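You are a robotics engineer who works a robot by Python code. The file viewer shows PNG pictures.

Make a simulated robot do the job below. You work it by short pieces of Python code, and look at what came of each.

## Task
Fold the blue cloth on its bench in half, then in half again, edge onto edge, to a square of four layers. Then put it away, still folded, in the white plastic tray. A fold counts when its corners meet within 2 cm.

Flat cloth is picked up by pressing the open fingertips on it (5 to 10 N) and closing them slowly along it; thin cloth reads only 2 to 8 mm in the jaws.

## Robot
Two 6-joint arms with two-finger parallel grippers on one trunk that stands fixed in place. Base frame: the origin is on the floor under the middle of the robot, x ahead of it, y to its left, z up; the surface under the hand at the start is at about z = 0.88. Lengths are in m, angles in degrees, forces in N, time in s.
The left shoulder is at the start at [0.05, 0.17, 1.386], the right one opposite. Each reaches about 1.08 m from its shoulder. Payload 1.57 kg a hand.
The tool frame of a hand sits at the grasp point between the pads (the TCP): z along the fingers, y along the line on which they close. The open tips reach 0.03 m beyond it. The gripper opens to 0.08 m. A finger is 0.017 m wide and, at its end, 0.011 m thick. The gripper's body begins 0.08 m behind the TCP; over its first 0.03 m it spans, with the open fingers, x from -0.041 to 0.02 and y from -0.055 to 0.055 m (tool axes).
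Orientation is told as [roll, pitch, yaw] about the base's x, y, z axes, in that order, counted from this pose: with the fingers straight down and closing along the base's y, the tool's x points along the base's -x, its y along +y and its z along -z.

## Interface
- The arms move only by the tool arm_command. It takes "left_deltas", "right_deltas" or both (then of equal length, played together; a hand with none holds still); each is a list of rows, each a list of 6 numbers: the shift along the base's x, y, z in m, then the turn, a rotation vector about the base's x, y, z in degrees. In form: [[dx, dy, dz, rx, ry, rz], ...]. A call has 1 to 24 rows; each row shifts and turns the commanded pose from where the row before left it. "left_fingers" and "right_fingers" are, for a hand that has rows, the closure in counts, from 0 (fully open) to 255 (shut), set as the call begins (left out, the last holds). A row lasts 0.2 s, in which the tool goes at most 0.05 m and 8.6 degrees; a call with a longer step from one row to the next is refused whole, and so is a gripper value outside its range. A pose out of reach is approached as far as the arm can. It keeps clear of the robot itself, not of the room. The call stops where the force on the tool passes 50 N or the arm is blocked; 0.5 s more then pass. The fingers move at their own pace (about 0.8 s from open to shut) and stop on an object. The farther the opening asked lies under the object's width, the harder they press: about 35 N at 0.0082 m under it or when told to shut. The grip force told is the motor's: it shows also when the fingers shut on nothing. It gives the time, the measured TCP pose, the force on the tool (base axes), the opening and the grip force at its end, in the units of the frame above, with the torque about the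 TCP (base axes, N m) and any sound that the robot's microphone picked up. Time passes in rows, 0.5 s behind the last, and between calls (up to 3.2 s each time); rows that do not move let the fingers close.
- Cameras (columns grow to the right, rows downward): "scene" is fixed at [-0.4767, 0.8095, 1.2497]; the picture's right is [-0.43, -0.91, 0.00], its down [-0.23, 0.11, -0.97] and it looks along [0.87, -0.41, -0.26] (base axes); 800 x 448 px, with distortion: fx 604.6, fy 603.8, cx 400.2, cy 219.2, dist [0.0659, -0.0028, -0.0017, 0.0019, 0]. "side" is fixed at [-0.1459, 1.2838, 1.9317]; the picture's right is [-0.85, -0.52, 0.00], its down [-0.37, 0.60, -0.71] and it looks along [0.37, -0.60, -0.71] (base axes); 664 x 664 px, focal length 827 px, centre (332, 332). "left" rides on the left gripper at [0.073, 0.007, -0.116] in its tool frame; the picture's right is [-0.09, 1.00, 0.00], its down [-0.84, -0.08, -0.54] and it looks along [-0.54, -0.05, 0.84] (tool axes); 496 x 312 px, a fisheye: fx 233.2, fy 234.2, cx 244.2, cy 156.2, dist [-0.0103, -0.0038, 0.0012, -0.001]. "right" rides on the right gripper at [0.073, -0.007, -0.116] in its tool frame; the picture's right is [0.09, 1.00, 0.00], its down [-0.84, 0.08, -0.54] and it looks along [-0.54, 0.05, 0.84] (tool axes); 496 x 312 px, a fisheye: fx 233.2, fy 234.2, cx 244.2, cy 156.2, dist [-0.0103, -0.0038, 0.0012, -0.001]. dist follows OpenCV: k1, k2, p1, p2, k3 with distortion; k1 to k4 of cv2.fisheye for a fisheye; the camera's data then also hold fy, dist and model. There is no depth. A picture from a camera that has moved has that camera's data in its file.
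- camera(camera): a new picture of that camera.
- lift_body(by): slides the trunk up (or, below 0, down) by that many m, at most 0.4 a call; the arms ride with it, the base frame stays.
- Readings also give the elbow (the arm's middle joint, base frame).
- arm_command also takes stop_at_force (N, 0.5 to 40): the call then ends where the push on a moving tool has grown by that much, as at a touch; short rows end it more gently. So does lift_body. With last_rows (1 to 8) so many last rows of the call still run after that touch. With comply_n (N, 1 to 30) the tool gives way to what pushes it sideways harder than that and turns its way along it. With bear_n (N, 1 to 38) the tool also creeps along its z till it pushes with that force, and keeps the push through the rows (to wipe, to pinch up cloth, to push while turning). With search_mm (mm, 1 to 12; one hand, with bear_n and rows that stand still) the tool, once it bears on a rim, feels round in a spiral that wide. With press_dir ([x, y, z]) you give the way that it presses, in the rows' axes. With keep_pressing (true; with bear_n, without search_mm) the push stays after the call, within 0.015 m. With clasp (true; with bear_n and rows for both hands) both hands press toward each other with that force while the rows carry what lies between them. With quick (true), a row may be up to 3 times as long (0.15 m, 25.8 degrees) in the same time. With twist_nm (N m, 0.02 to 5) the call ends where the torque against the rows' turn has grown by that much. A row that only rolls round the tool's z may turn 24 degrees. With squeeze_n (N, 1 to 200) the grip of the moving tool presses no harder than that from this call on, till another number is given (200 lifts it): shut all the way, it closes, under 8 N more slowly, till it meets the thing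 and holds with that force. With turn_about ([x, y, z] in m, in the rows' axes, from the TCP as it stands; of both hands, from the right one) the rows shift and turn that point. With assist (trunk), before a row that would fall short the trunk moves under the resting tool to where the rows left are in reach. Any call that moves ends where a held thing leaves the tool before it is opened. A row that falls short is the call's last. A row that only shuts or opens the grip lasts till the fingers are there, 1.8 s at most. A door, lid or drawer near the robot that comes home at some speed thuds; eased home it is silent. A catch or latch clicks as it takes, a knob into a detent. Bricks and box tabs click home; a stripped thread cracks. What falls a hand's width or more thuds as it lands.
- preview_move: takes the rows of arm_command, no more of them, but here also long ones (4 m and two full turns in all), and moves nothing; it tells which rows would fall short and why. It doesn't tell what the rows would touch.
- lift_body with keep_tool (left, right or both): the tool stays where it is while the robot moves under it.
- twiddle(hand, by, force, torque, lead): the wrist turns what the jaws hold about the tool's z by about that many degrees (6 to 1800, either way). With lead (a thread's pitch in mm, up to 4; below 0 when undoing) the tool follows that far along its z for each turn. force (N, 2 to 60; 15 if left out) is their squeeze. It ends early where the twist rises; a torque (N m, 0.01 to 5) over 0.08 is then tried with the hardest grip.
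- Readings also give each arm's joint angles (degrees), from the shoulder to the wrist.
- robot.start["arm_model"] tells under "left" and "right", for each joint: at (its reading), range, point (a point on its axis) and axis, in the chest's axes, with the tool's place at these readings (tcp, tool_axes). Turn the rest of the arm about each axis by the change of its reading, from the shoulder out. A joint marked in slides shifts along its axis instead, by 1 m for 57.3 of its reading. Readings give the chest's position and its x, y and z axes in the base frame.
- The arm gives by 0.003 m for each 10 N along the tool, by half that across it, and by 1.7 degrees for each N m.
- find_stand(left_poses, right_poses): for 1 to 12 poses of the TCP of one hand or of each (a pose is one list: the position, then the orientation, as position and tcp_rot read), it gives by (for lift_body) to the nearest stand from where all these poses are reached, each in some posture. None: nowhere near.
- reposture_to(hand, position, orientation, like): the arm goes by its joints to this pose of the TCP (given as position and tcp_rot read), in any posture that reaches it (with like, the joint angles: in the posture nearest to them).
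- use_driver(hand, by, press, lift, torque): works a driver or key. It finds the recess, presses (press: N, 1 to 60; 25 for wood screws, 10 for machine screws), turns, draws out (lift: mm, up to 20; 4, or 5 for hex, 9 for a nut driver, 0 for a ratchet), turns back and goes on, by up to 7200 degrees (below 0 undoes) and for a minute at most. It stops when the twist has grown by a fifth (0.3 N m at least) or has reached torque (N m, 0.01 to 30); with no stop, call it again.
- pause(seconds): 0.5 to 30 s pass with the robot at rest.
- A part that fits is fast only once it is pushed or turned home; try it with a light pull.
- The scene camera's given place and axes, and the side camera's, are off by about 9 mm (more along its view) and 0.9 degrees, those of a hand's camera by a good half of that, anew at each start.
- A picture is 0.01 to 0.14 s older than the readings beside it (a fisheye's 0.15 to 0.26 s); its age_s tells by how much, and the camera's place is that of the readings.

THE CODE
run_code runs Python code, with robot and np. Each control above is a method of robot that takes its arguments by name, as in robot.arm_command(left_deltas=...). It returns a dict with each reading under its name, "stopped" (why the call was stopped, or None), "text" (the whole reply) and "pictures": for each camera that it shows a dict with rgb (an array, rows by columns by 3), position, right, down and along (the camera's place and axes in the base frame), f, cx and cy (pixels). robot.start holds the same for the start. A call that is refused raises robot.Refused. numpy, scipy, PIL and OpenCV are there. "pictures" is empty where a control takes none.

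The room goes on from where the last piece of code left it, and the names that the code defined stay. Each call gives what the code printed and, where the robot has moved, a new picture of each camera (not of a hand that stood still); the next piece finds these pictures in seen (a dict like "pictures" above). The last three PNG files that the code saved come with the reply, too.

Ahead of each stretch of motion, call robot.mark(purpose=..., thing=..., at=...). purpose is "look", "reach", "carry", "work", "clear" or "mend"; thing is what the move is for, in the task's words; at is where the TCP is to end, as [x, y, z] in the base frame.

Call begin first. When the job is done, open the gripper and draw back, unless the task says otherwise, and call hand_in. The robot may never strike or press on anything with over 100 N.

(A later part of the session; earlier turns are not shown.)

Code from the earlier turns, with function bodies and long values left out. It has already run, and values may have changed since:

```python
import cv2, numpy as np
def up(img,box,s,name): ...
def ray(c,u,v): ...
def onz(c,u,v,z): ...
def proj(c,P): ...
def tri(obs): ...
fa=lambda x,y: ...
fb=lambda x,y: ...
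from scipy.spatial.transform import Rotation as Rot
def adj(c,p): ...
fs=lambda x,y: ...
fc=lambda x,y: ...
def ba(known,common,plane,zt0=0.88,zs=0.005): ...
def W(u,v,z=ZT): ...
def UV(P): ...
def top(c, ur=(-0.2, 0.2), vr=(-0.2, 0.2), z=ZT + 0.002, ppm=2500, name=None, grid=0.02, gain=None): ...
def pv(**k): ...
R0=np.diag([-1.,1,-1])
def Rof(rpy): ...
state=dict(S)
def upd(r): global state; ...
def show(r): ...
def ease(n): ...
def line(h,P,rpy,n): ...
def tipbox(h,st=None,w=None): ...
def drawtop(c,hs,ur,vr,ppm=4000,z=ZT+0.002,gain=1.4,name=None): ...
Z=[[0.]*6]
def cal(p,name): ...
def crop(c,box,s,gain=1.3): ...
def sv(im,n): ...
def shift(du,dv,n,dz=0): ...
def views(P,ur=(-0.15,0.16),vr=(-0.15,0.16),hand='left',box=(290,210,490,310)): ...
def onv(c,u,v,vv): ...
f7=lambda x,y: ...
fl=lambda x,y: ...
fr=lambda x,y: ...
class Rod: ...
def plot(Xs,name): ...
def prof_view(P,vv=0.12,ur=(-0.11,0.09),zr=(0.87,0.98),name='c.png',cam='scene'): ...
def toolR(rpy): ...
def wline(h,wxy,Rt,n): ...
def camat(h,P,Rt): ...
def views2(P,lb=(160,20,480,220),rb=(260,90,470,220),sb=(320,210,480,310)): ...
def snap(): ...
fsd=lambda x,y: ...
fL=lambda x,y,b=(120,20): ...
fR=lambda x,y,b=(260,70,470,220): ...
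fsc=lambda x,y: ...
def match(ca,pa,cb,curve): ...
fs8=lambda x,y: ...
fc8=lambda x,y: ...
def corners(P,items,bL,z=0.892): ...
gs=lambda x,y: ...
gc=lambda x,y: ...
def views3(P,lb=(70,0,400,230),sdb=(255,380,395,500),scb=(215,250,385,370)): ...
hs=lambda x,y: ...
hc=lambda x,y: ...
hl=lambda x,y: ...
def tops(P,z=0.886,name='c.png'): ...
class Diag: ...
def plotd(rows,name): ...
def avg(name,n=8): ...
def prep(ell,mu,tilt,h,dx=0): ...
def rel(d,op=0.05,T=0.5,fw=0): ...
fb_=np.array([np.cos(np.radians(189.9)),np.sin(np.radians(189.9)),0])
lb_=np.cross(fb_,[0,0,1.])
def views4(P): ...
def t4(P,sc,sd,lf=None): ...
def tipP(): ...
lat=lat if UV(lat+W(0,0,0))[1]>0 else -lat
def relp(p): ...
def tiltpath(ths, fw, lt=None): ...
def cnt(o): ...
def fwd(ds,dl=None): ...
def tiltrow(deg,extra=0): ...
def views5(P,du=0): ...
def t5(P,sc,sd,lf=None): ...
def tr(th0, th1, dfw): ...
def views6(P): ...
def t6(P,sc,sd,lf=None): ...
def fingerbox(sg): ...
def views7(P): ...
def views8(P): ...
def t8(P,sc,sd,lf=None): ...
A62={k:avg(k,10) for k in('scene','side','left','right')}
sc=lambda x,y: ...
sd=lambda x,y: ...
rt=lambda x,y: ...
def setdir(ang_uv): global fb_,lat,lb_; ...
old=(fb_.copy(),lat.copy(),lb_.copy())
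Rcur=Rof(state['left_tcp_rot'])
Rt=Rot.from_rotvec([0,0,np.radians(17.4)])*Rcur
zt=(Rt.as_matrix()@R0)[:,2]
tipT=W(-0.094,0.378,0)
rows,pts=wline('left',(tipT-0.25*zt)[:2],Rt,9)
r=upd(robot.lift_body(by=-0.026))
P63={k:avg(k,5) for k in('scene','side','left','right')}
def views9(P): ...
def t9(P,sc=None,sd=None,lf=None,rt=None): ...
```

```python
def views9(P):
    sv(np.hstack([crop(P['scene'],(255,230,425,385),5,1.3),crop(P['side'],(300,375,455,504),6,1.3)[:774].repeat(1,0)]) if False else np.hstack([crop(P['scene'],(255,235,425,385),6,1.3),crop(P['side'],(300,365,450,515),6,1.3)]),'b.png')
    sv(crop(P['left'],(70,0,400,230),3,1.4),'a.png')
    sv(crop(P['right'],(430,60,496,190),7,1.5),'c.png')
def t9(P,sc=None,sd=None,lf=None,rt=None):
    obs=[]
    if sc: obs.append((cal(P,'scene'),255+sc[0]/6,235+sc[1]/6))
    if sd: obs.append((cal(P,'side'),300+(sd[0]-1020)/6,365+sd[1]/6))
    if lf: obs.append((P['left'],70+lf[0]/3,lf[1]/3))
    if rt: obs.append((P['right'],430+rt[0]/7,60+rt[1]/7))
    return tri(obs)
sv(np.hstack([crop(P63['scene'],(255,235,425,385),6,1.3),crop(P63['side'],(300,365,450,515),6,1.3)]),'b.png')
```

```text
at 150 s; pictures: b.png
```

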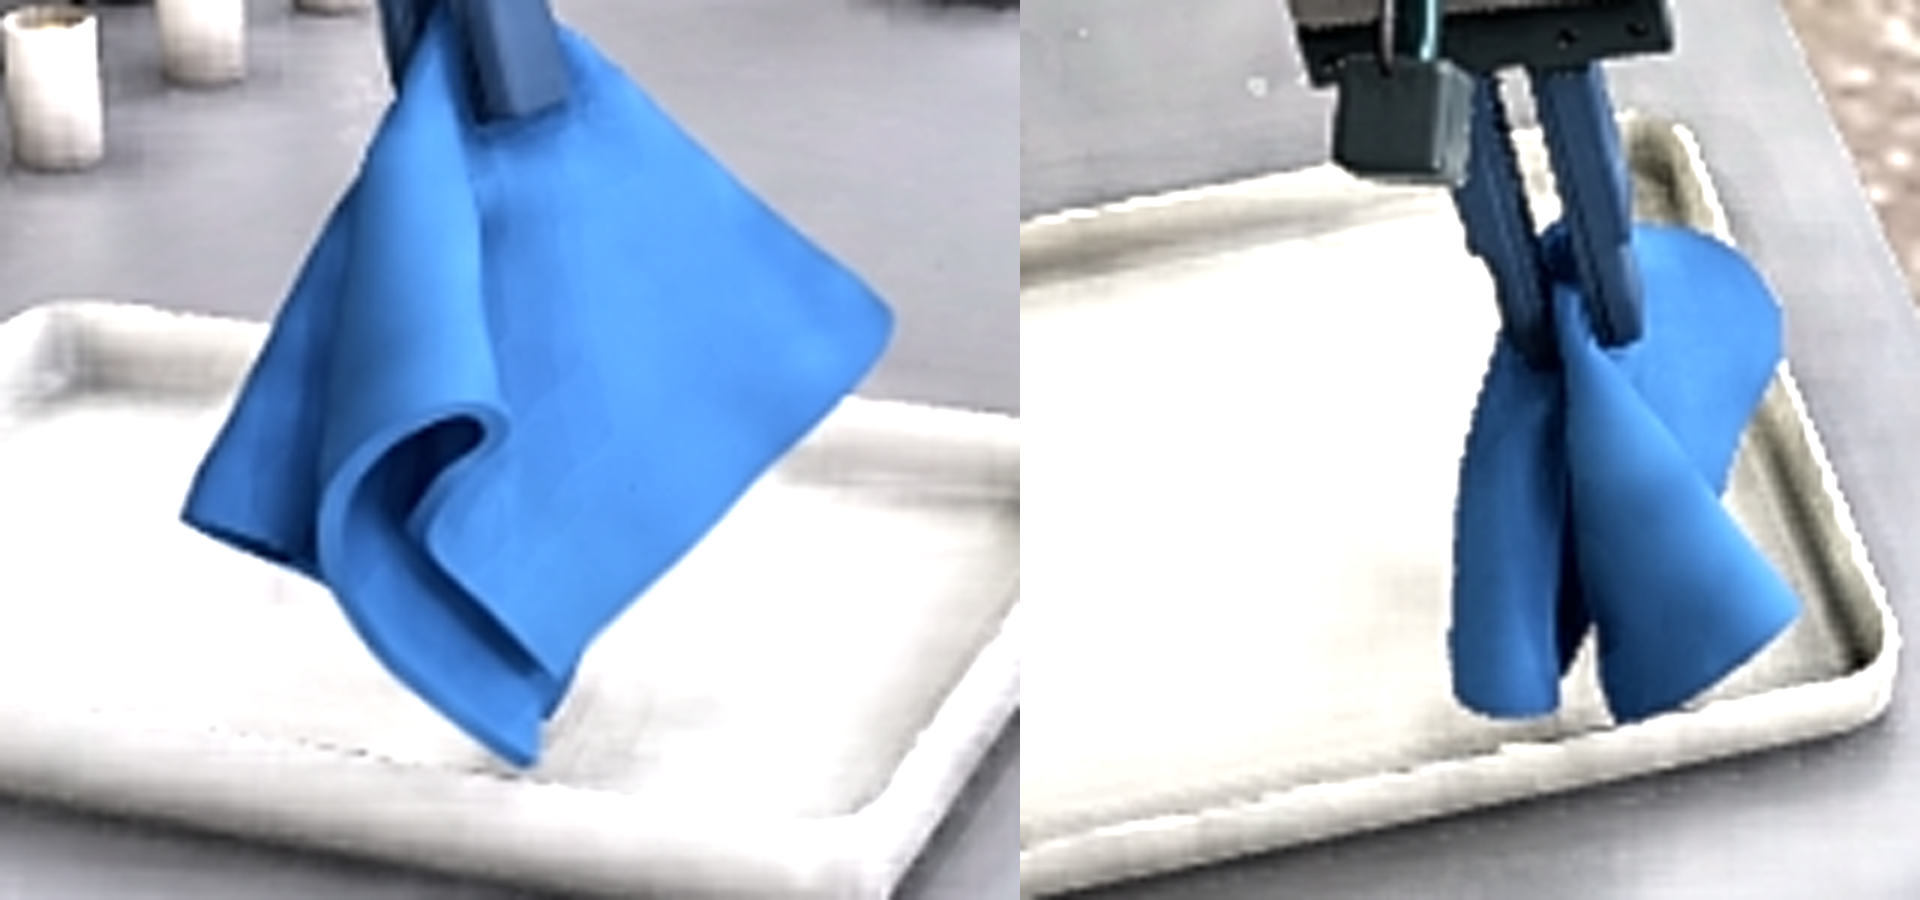

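```python
def back(d,n=3,dl=0):
    k=np.diff(ease(n));return fwd(-d*k,dl*k)
robot.mark(purpose="mend",thing="blue cloth",at=[float(x) for x in W(0.01,0.29,0.935)])
r=upd(robot.lift_body(by=-0.005))
r=upd(robot.arm_command(left_deltas=back(0.024)))
r=upd(robot.lift_body(by=-0.012));show(r);print('tips',UV(tipP()))
P64={k:avg(k,5) for k in('scene','side','left','right')};views9(P64)
```

```text
stopped: None t 152.1 chest z 1.2549
left uvz [-0.0682  0.3622  1.0389] rot [-12.8, -0.3, -62.5] F [0.2, 1.0, -0.8] T [-0.03, -0.01, -0.11] open 0.0091 gf 20.9 q [67.3, 0.0, 2.1, 2.9, -8.0, -99.9, -130.4]
right uvz [-0.1557 -0.2004  1.0753] rot [-0.1, -35.2, 41.8] F [0.1, 0.3, -0.8] T [-0.02, -0.01, 0.02] open 0.0801 gf 0.1 q [-29.5, 0.0, 0.2, 0.3, 8.4, -55.6, -14.8]
tips [-0.0747  0.3637  1.0096]
at 152 s; pictures: scene, right, left, side, b.png, a.png, c.png
```

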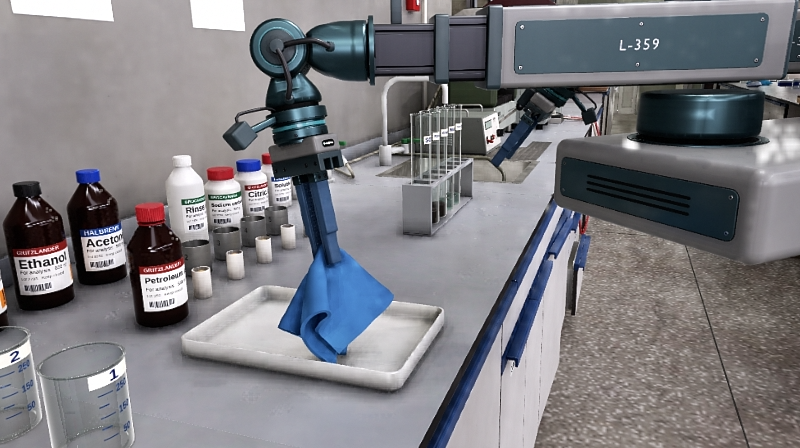

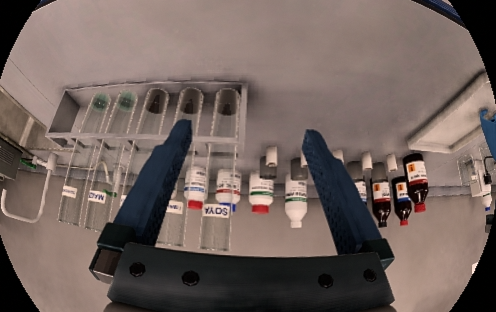

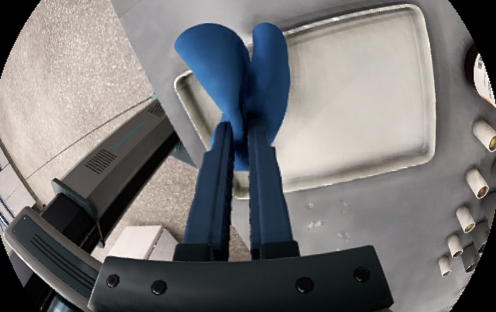

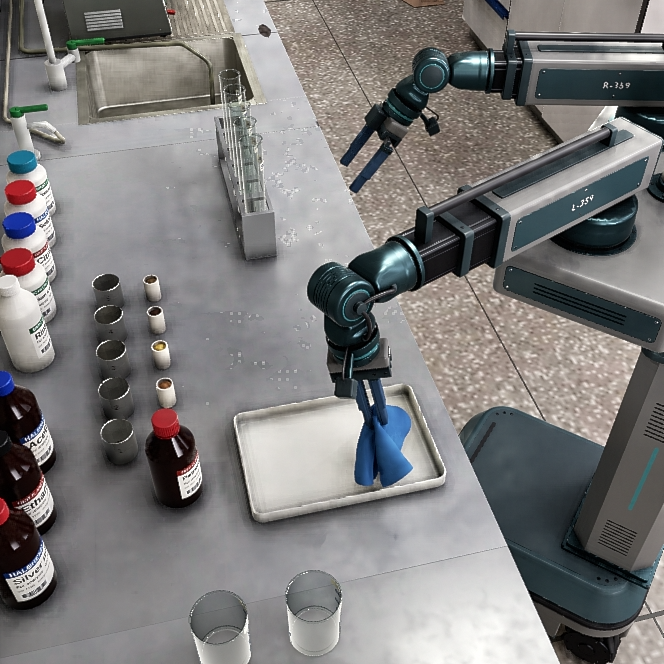

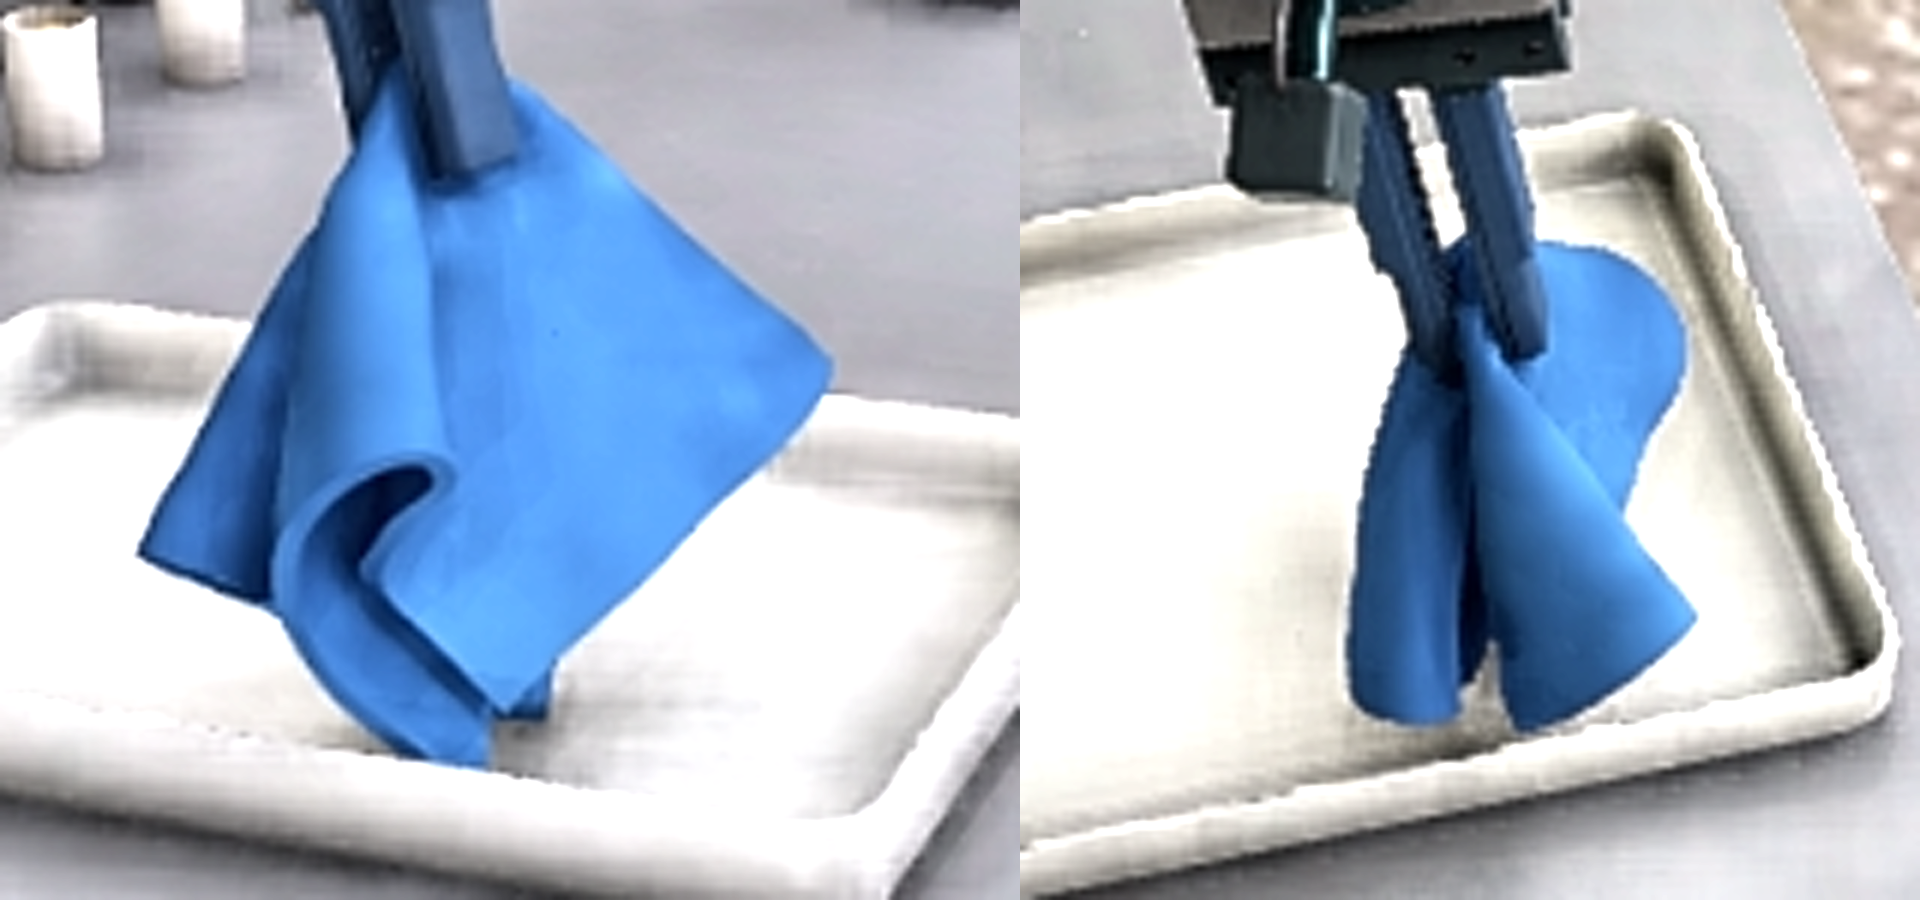

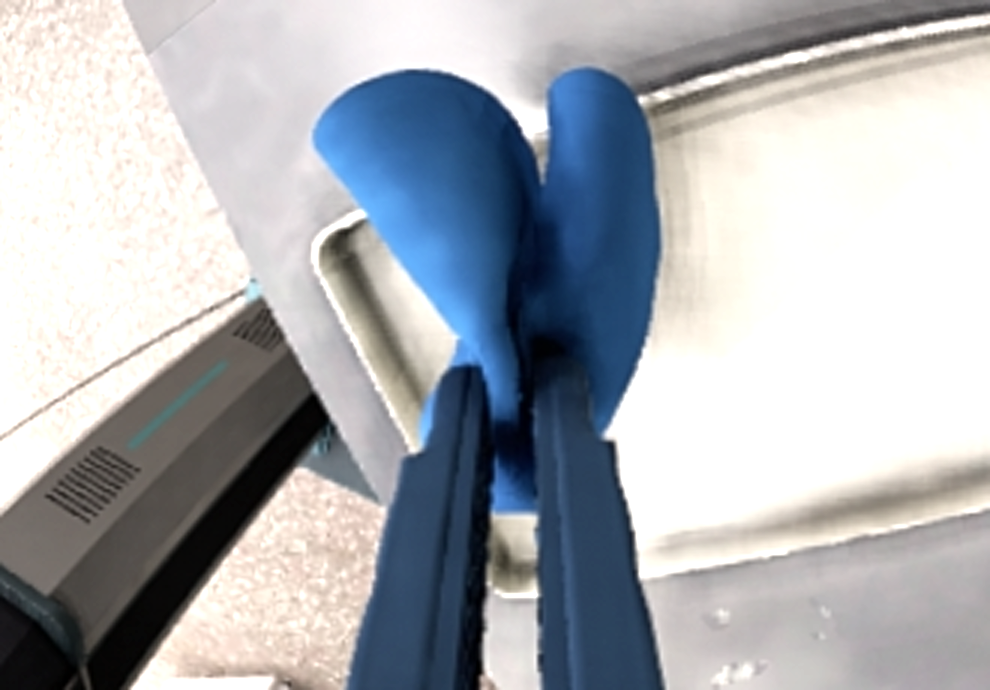

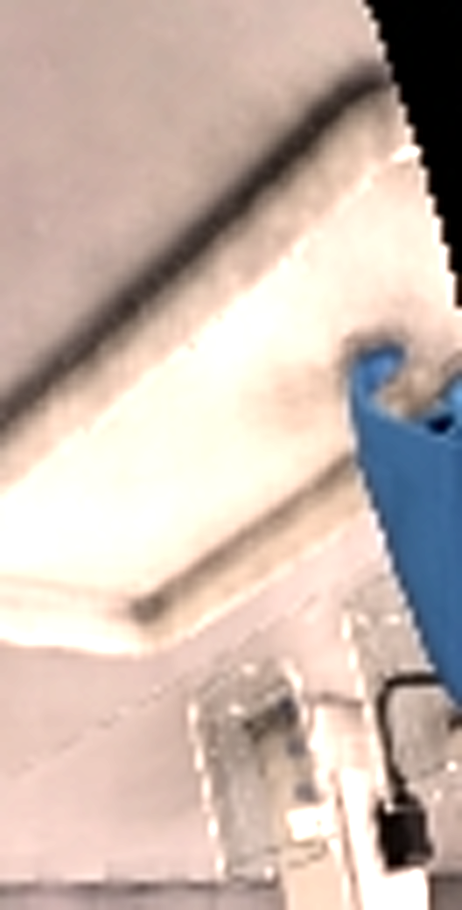

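```python
S=cal(P64,'scene')
p=onz(S,255+545/6,235+718/6,0.8855);print('c1',UV(p),relp(p))
p,e=t9(P64,(545,718),None,None,(402,350));print('c1 tri',UV(p),relp(p),e)
for z in(0.886,0.889,0.892):
    p=onz(S,255+485/6,235+772/6,z);print('c3',UV(p),relp(p))
for z in(0.899,0.903):
    p=onz(S,255+503/6,235+712/6,z);print('c4',UV(p),relp(p))
A64={k:avg(k,12) for k in('scene','side','right')}
sv(crop(A64['scene'],(295,320,365,372),18,1.4),'a.png')
sv(crop(A64['right'],(466,98,496,138),22,1.5),'c.png')
```

```text
c1 [-0.0893  0.3527  0.8855] [ 0.0054 -0.0174 -0.1241]
c1 tri [-0.088   0.3531  0.887 ] [ 0.0045 -0.0163 -0.1226] [0.002, 0.002]
c3 [-0.0894  0.3786  0.886 ] [ 0.0207  0.0034 -0.1236]
c3 [-0.0922  0.3834  0.889 ] [ 0.0258  0.0057 -0.1206]
c3 [-0.095   0.3882  0.892 ] [ 0.0309  0.0079 -0.1176]
c4 [-0.0928  0.3763  0.899 ] [ 0.0221 -0.0004 -0.1106]
c4 [-0.0967  0.383   0.903 ] [ 0.0291  0.0027 -0.1066]
at 152 s; pictures: a.png, c.png
```

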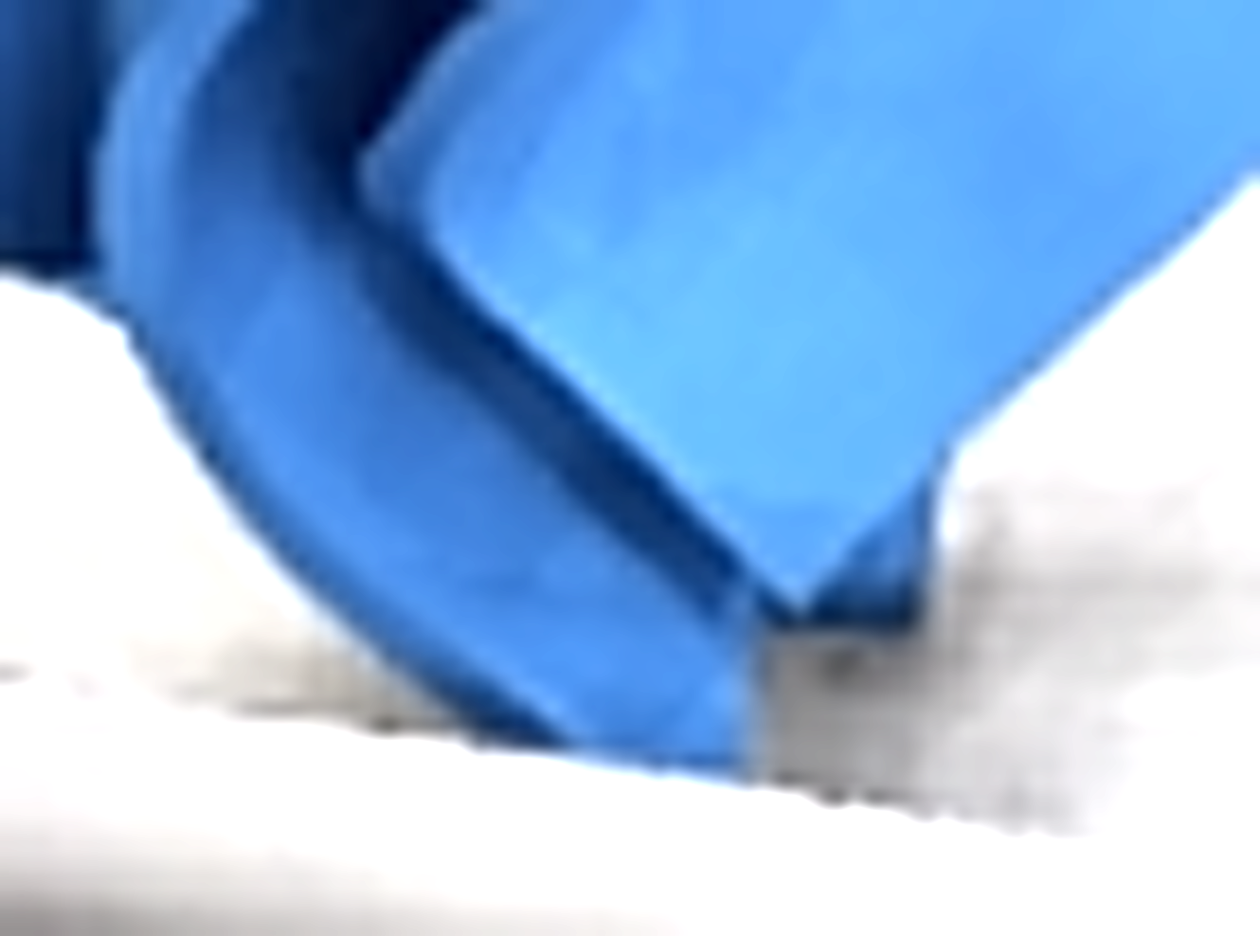

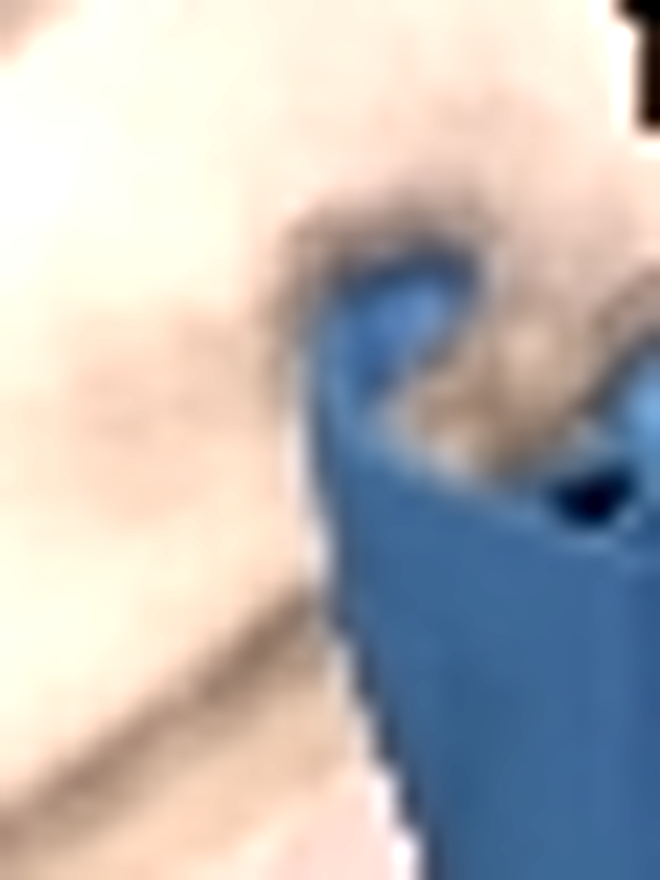

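```python
P={n:avg(n,6) for n in ['scene','side','left','right']}
views9(P)
show(state);print(UV(tipP()))
print(Z)
```

```text
stopped: None t 152.1 chest z 1.2549
left uvz [-0.0682  0.3622  1.0389] rot [-12.8, -0.3, -62.5] F [0.2, 1.0, -0.8] T [-0.03, -0.01, -0.11] open 0.0091 gf 20.9 q [67.3, 0.0, 2.1, 2.9, -8.0, -99.9, -130.4]
right uvz [-0.1557 -0.2004  1.0753] rot [-0.1, -35.2, 41.8] F [0.1, 0.3, -0.8] T [-0.02, -0.01, 0.02] open 0.0801 gf 0.1 q [-29.5, 0.0, 0.2, 0.3, 8.4, -55.6, -14.8]
[-0.0747  0.3637  1.0096]
[[0.0, 0.0, 0.0, 0.0, 0.0, 0.0]]
at 152 s; pictures: b.png, a.png, c.png
```

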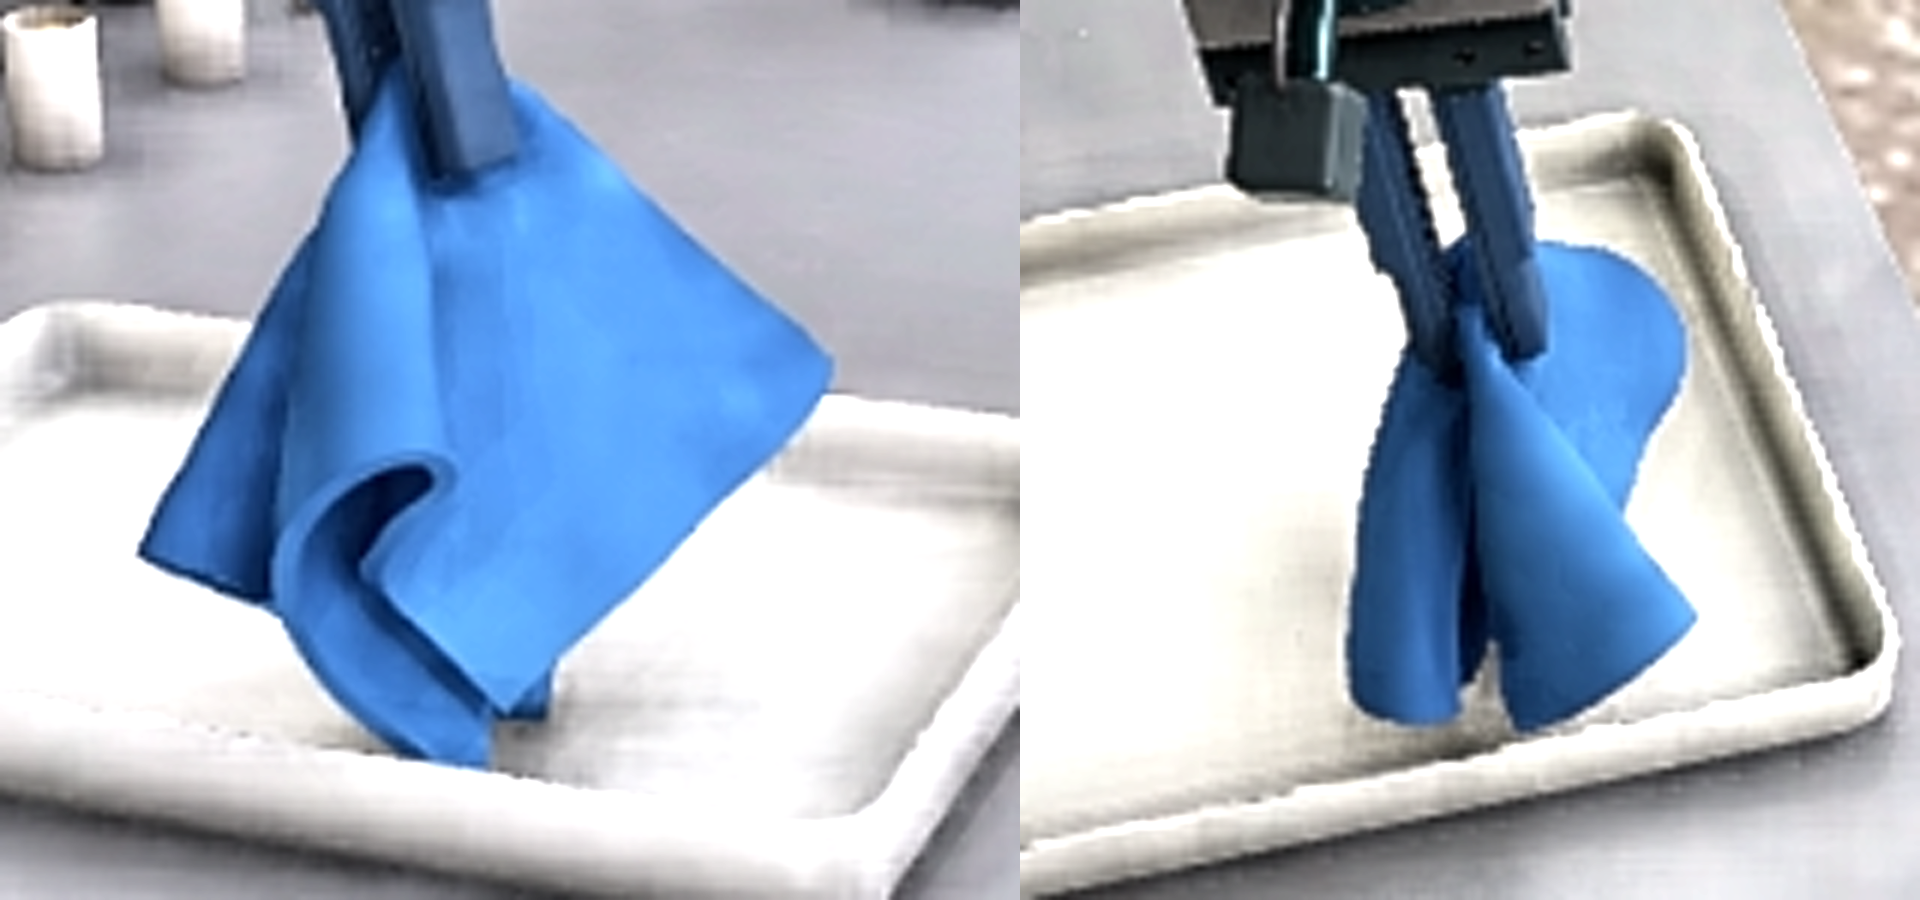

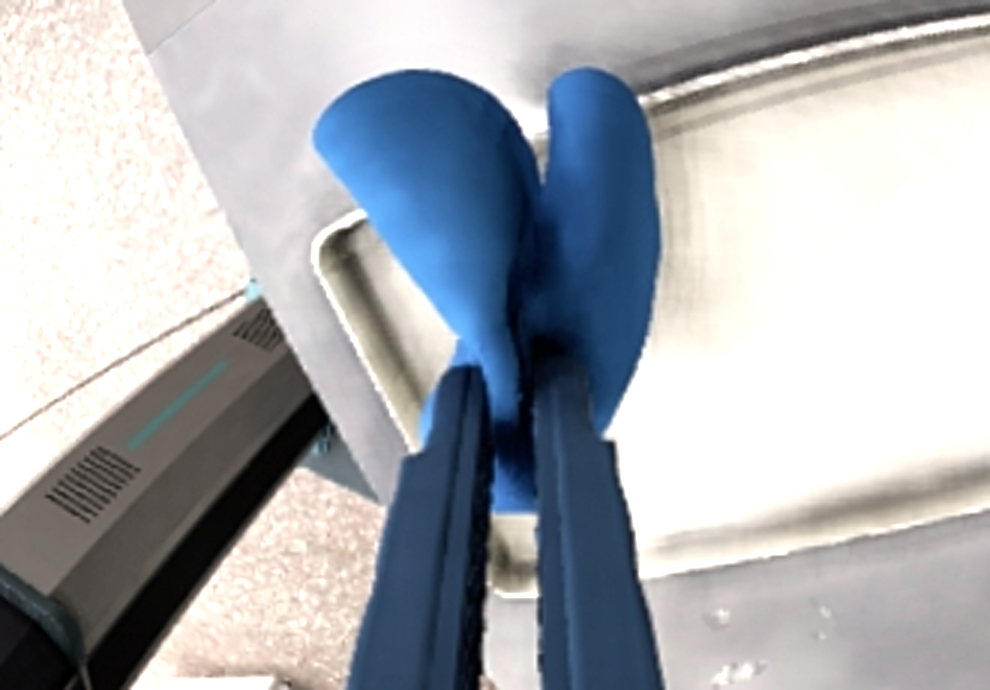

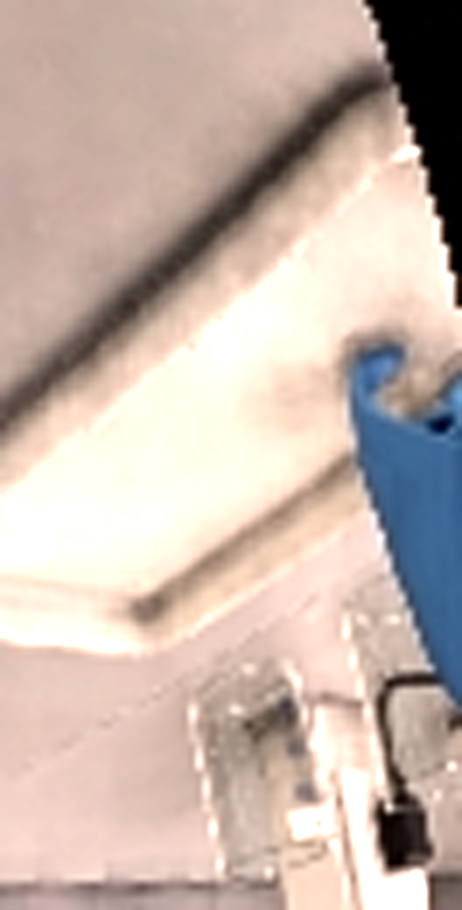

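```python
tg=np.array(state['left_position'])-fb_*0.015-lat*0.02
robot.mark(purpose="mend",thing="blue cloth",at=[float(x) for x in tg])
r=upd(robot.arm_command(left_deltas=back(0.015,4,-0.02)));show(r);print(UV(tipP()))
P={n:avg(n,6) for n in ['scene','side','left','right']}
views9(P)
```

```text
stopped: None t 153.4 chest z 1.2551
left uvz [-0.0688  0.336   1.0403] rot [-12.8, -0.4, -62.6] F [0.2, -0.2, -0.5] T [-0.03, -0.03, -0.15] open 0.0091 gf 21.3 q [64.5, 0.0, 1.8, 2.6, -7.6, -100.3, -127.7]
right uvz [-0.1558 -0.2005  1.0758] rot [-0.1, -35.2, 41.8] F [0.2, -0.9, 0.7] T [0.0, -0.02, -0.05] open 0.0801 gf 0.0 q [-29.6, 0.0, 0.2, 0.3, 8.4, -55.6, -14.8]
[-0.0753  0.3374  1.011 ]
at 154 s; pictures: scene, left, side, b.png, a.png, c.png
```

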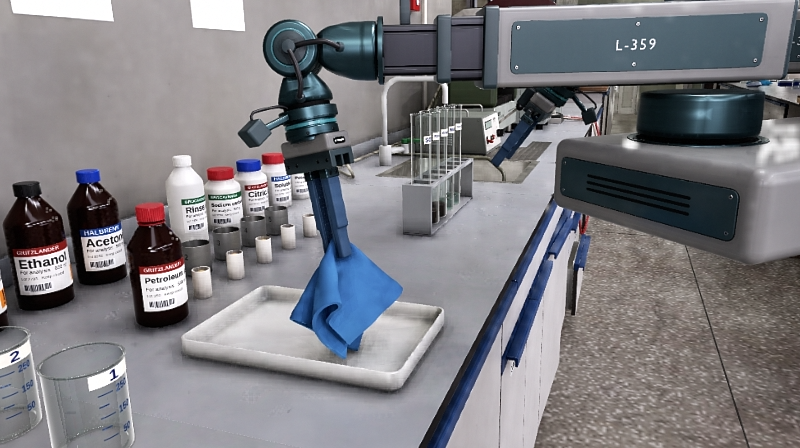

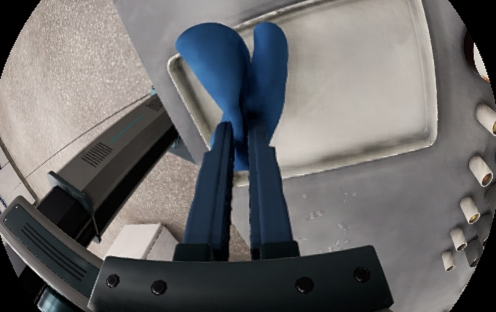

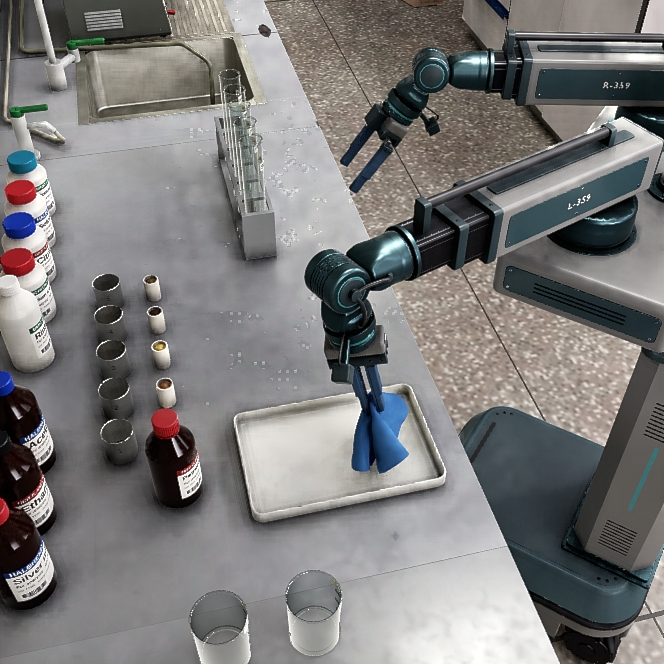

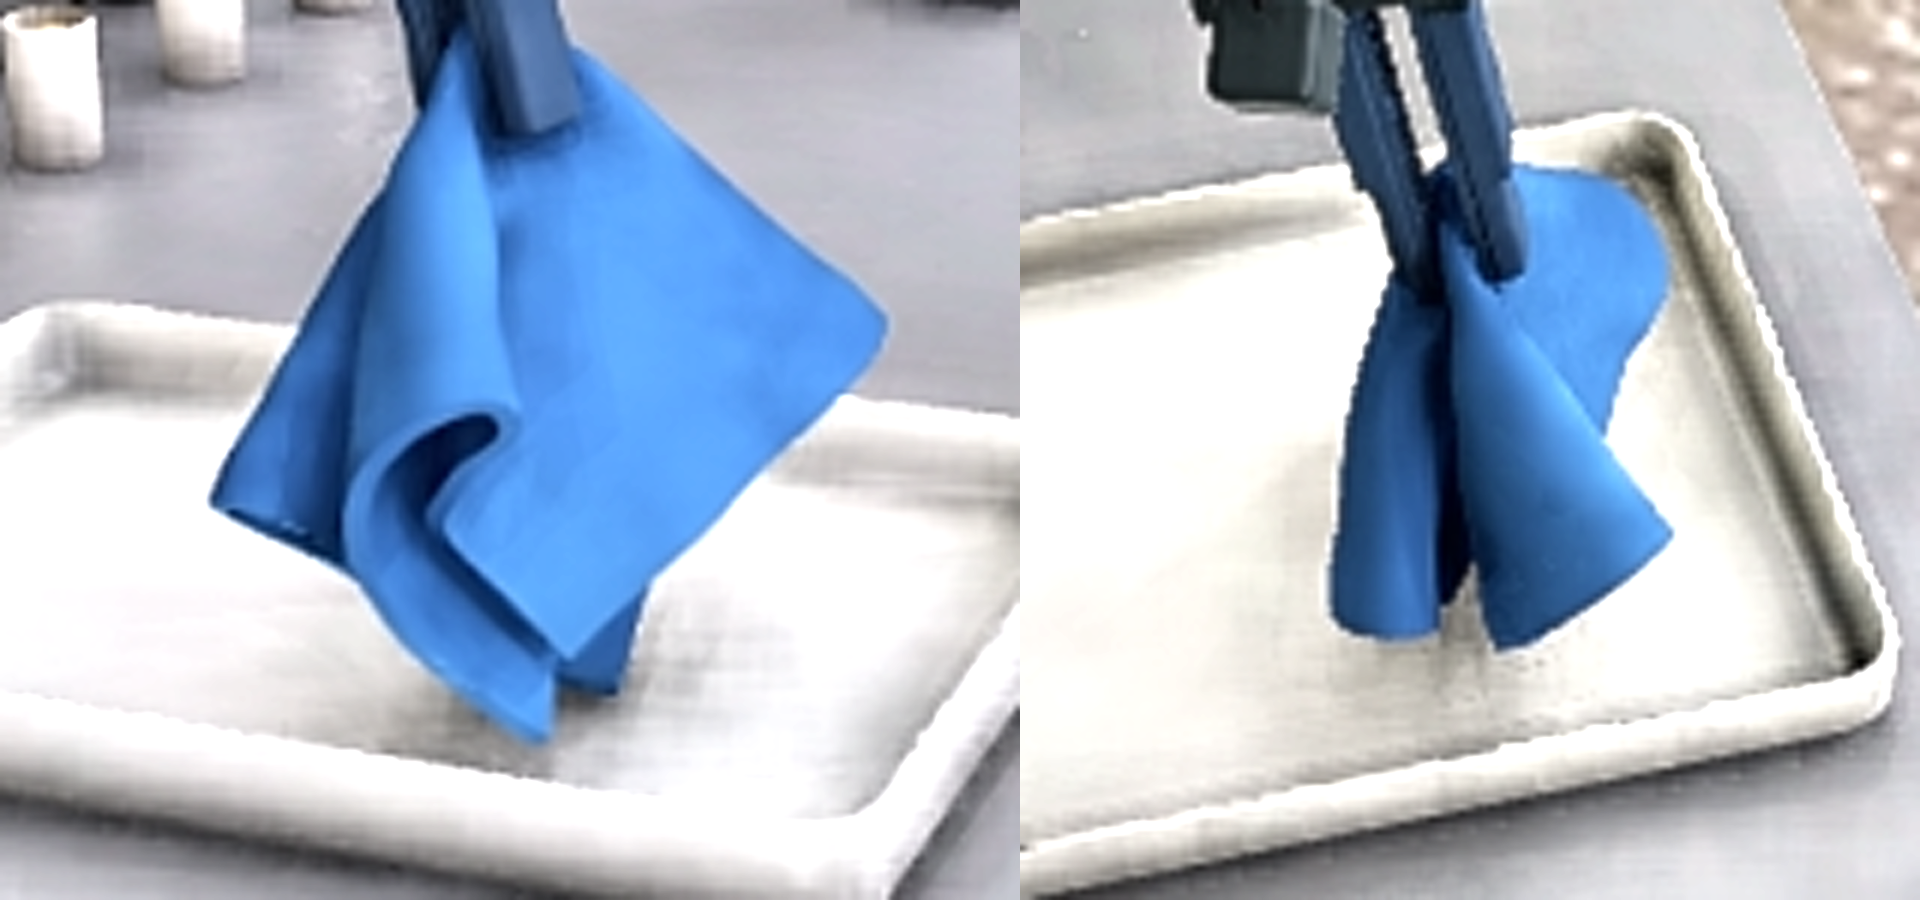

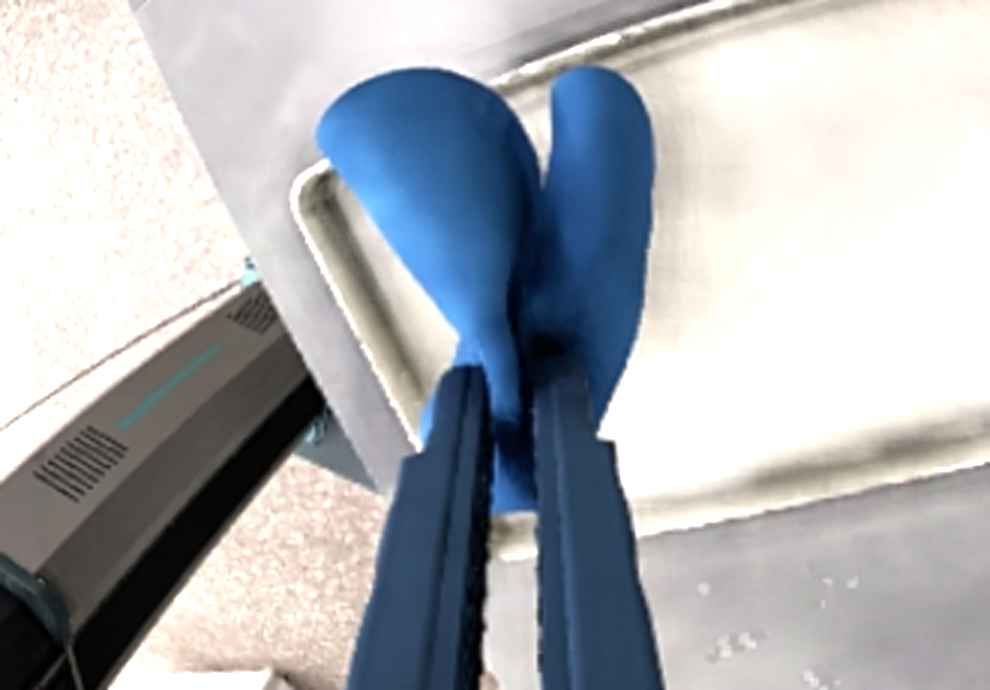

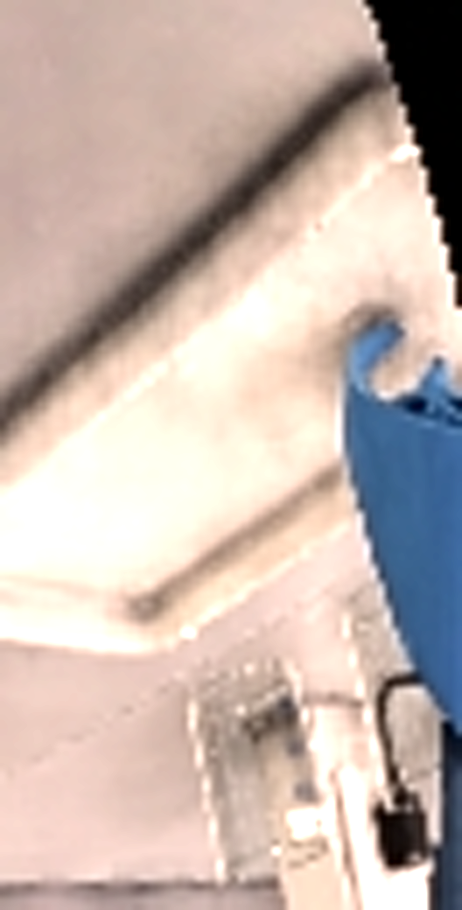

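```python
for nm,sc,rt in [('c1',(615,692),(400,330)),('c3',(545,742),(440,360)),('c4',(565,658),(440,360))]:
    p,e=t9(P,sc=sc,rt=rt);print(nm,UV(p),relp(p),e)
for nm,sc in [('c1',(615,692)),('c3',(545,742)),('c4',(565,658))]:
    for z in (0.885,0.89,0.895,0.9,0.905):
        p=onz(cal(P,'scene'),255+sc[0]/6,235+sc[1]/6,z);print(nm,z,UV(p),relp(p))
P={n:avg(n,16) for n in ['scene','side','left','right']}
sv(crop(P['scene'],(285,285,385,365),14,1.4),'a.png')
sv(crop(P['right'],(466,95,496,135),24,1.6),'c.png')
print(P['right']['position'],UV(P['right']['position']))
```

```text
c1 [-0.0961  0.3375  0.8874] [ 0.0169 -0.0123 -0.1237] [0.0023, 0.0023]
c3 [-0.0967  0.3694  0.8915] [ 0.0362  0.0132 -0.1196] [0.0022, 0.0022]
c4 [-0.0978  0.3554  0.9003] [ 0.0288  0.0013 -0.1107] [0.0024, 0.0024]
c1 0.885 [-0.0971  0.3359  0.885 ] [ 0.0168 -0.0141 -0.126 ]
c1 0.89 [-0.1017  0.3445  0.89  ] [ 0.0255 -0.0098 -0.121 ]
c1 0.895 [-0.1063  0.3531  0.895 ] [ 0.0343 -0.0056 -0.116 ]
c1 0.9 [-0.1109  0.3617  0.9   ] [ 0.0431 -0.0013 -0.111 ]
c1 0.905 [-0.1155  0.3703  0.905 ] [ 0.0518  0.0029 -0.106 ]
c3 0.885 [-0.0938  0.3611  0.885 ] [ 0.0289  0.0083 -0.126 ]
c3 0.89 [-0.0984  0.3694  0.89  ] [ 0.0375  0.0122 -0.121 ]
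c3 0.895 [-0.103   0.3776  0.895 ] [ 0.0461  0.0162 -0.116 ]
c3 0.9 [-0.1077  0.3859  0.9   ] [ 0.0547  0.0201 -0.111 ]
c3 0.905 [-0.1123  0.3941  0.905 ] [ 0.0633  0.0241 -0.106 ]
c4 0.885 [-0.0797  0.326   0.885 ] [-0.0031 -0.0119 -0.126 ]
c4 0.89 [-0.0846  0.3347  0.89  ] [ 0.0059 -0.0077 -0.121 ]
c4 0.895 [-0.0894  0.3435  0.895 ] [ 0.015  -0.0034 -0.116 ]
c4 0.9 [-0.0942  0.3522  0.9   ] [ 0.024   0.0008 -0.111 ]
c4 0.905 [-0.099   0.3609  0.905 ] [ 0.033  0.005 -0.106]
[0.4113 0.0287 1.1282] [-0.2824 -0.2068  1.1282]
at 154 s; pictures: a.png, c.png
```

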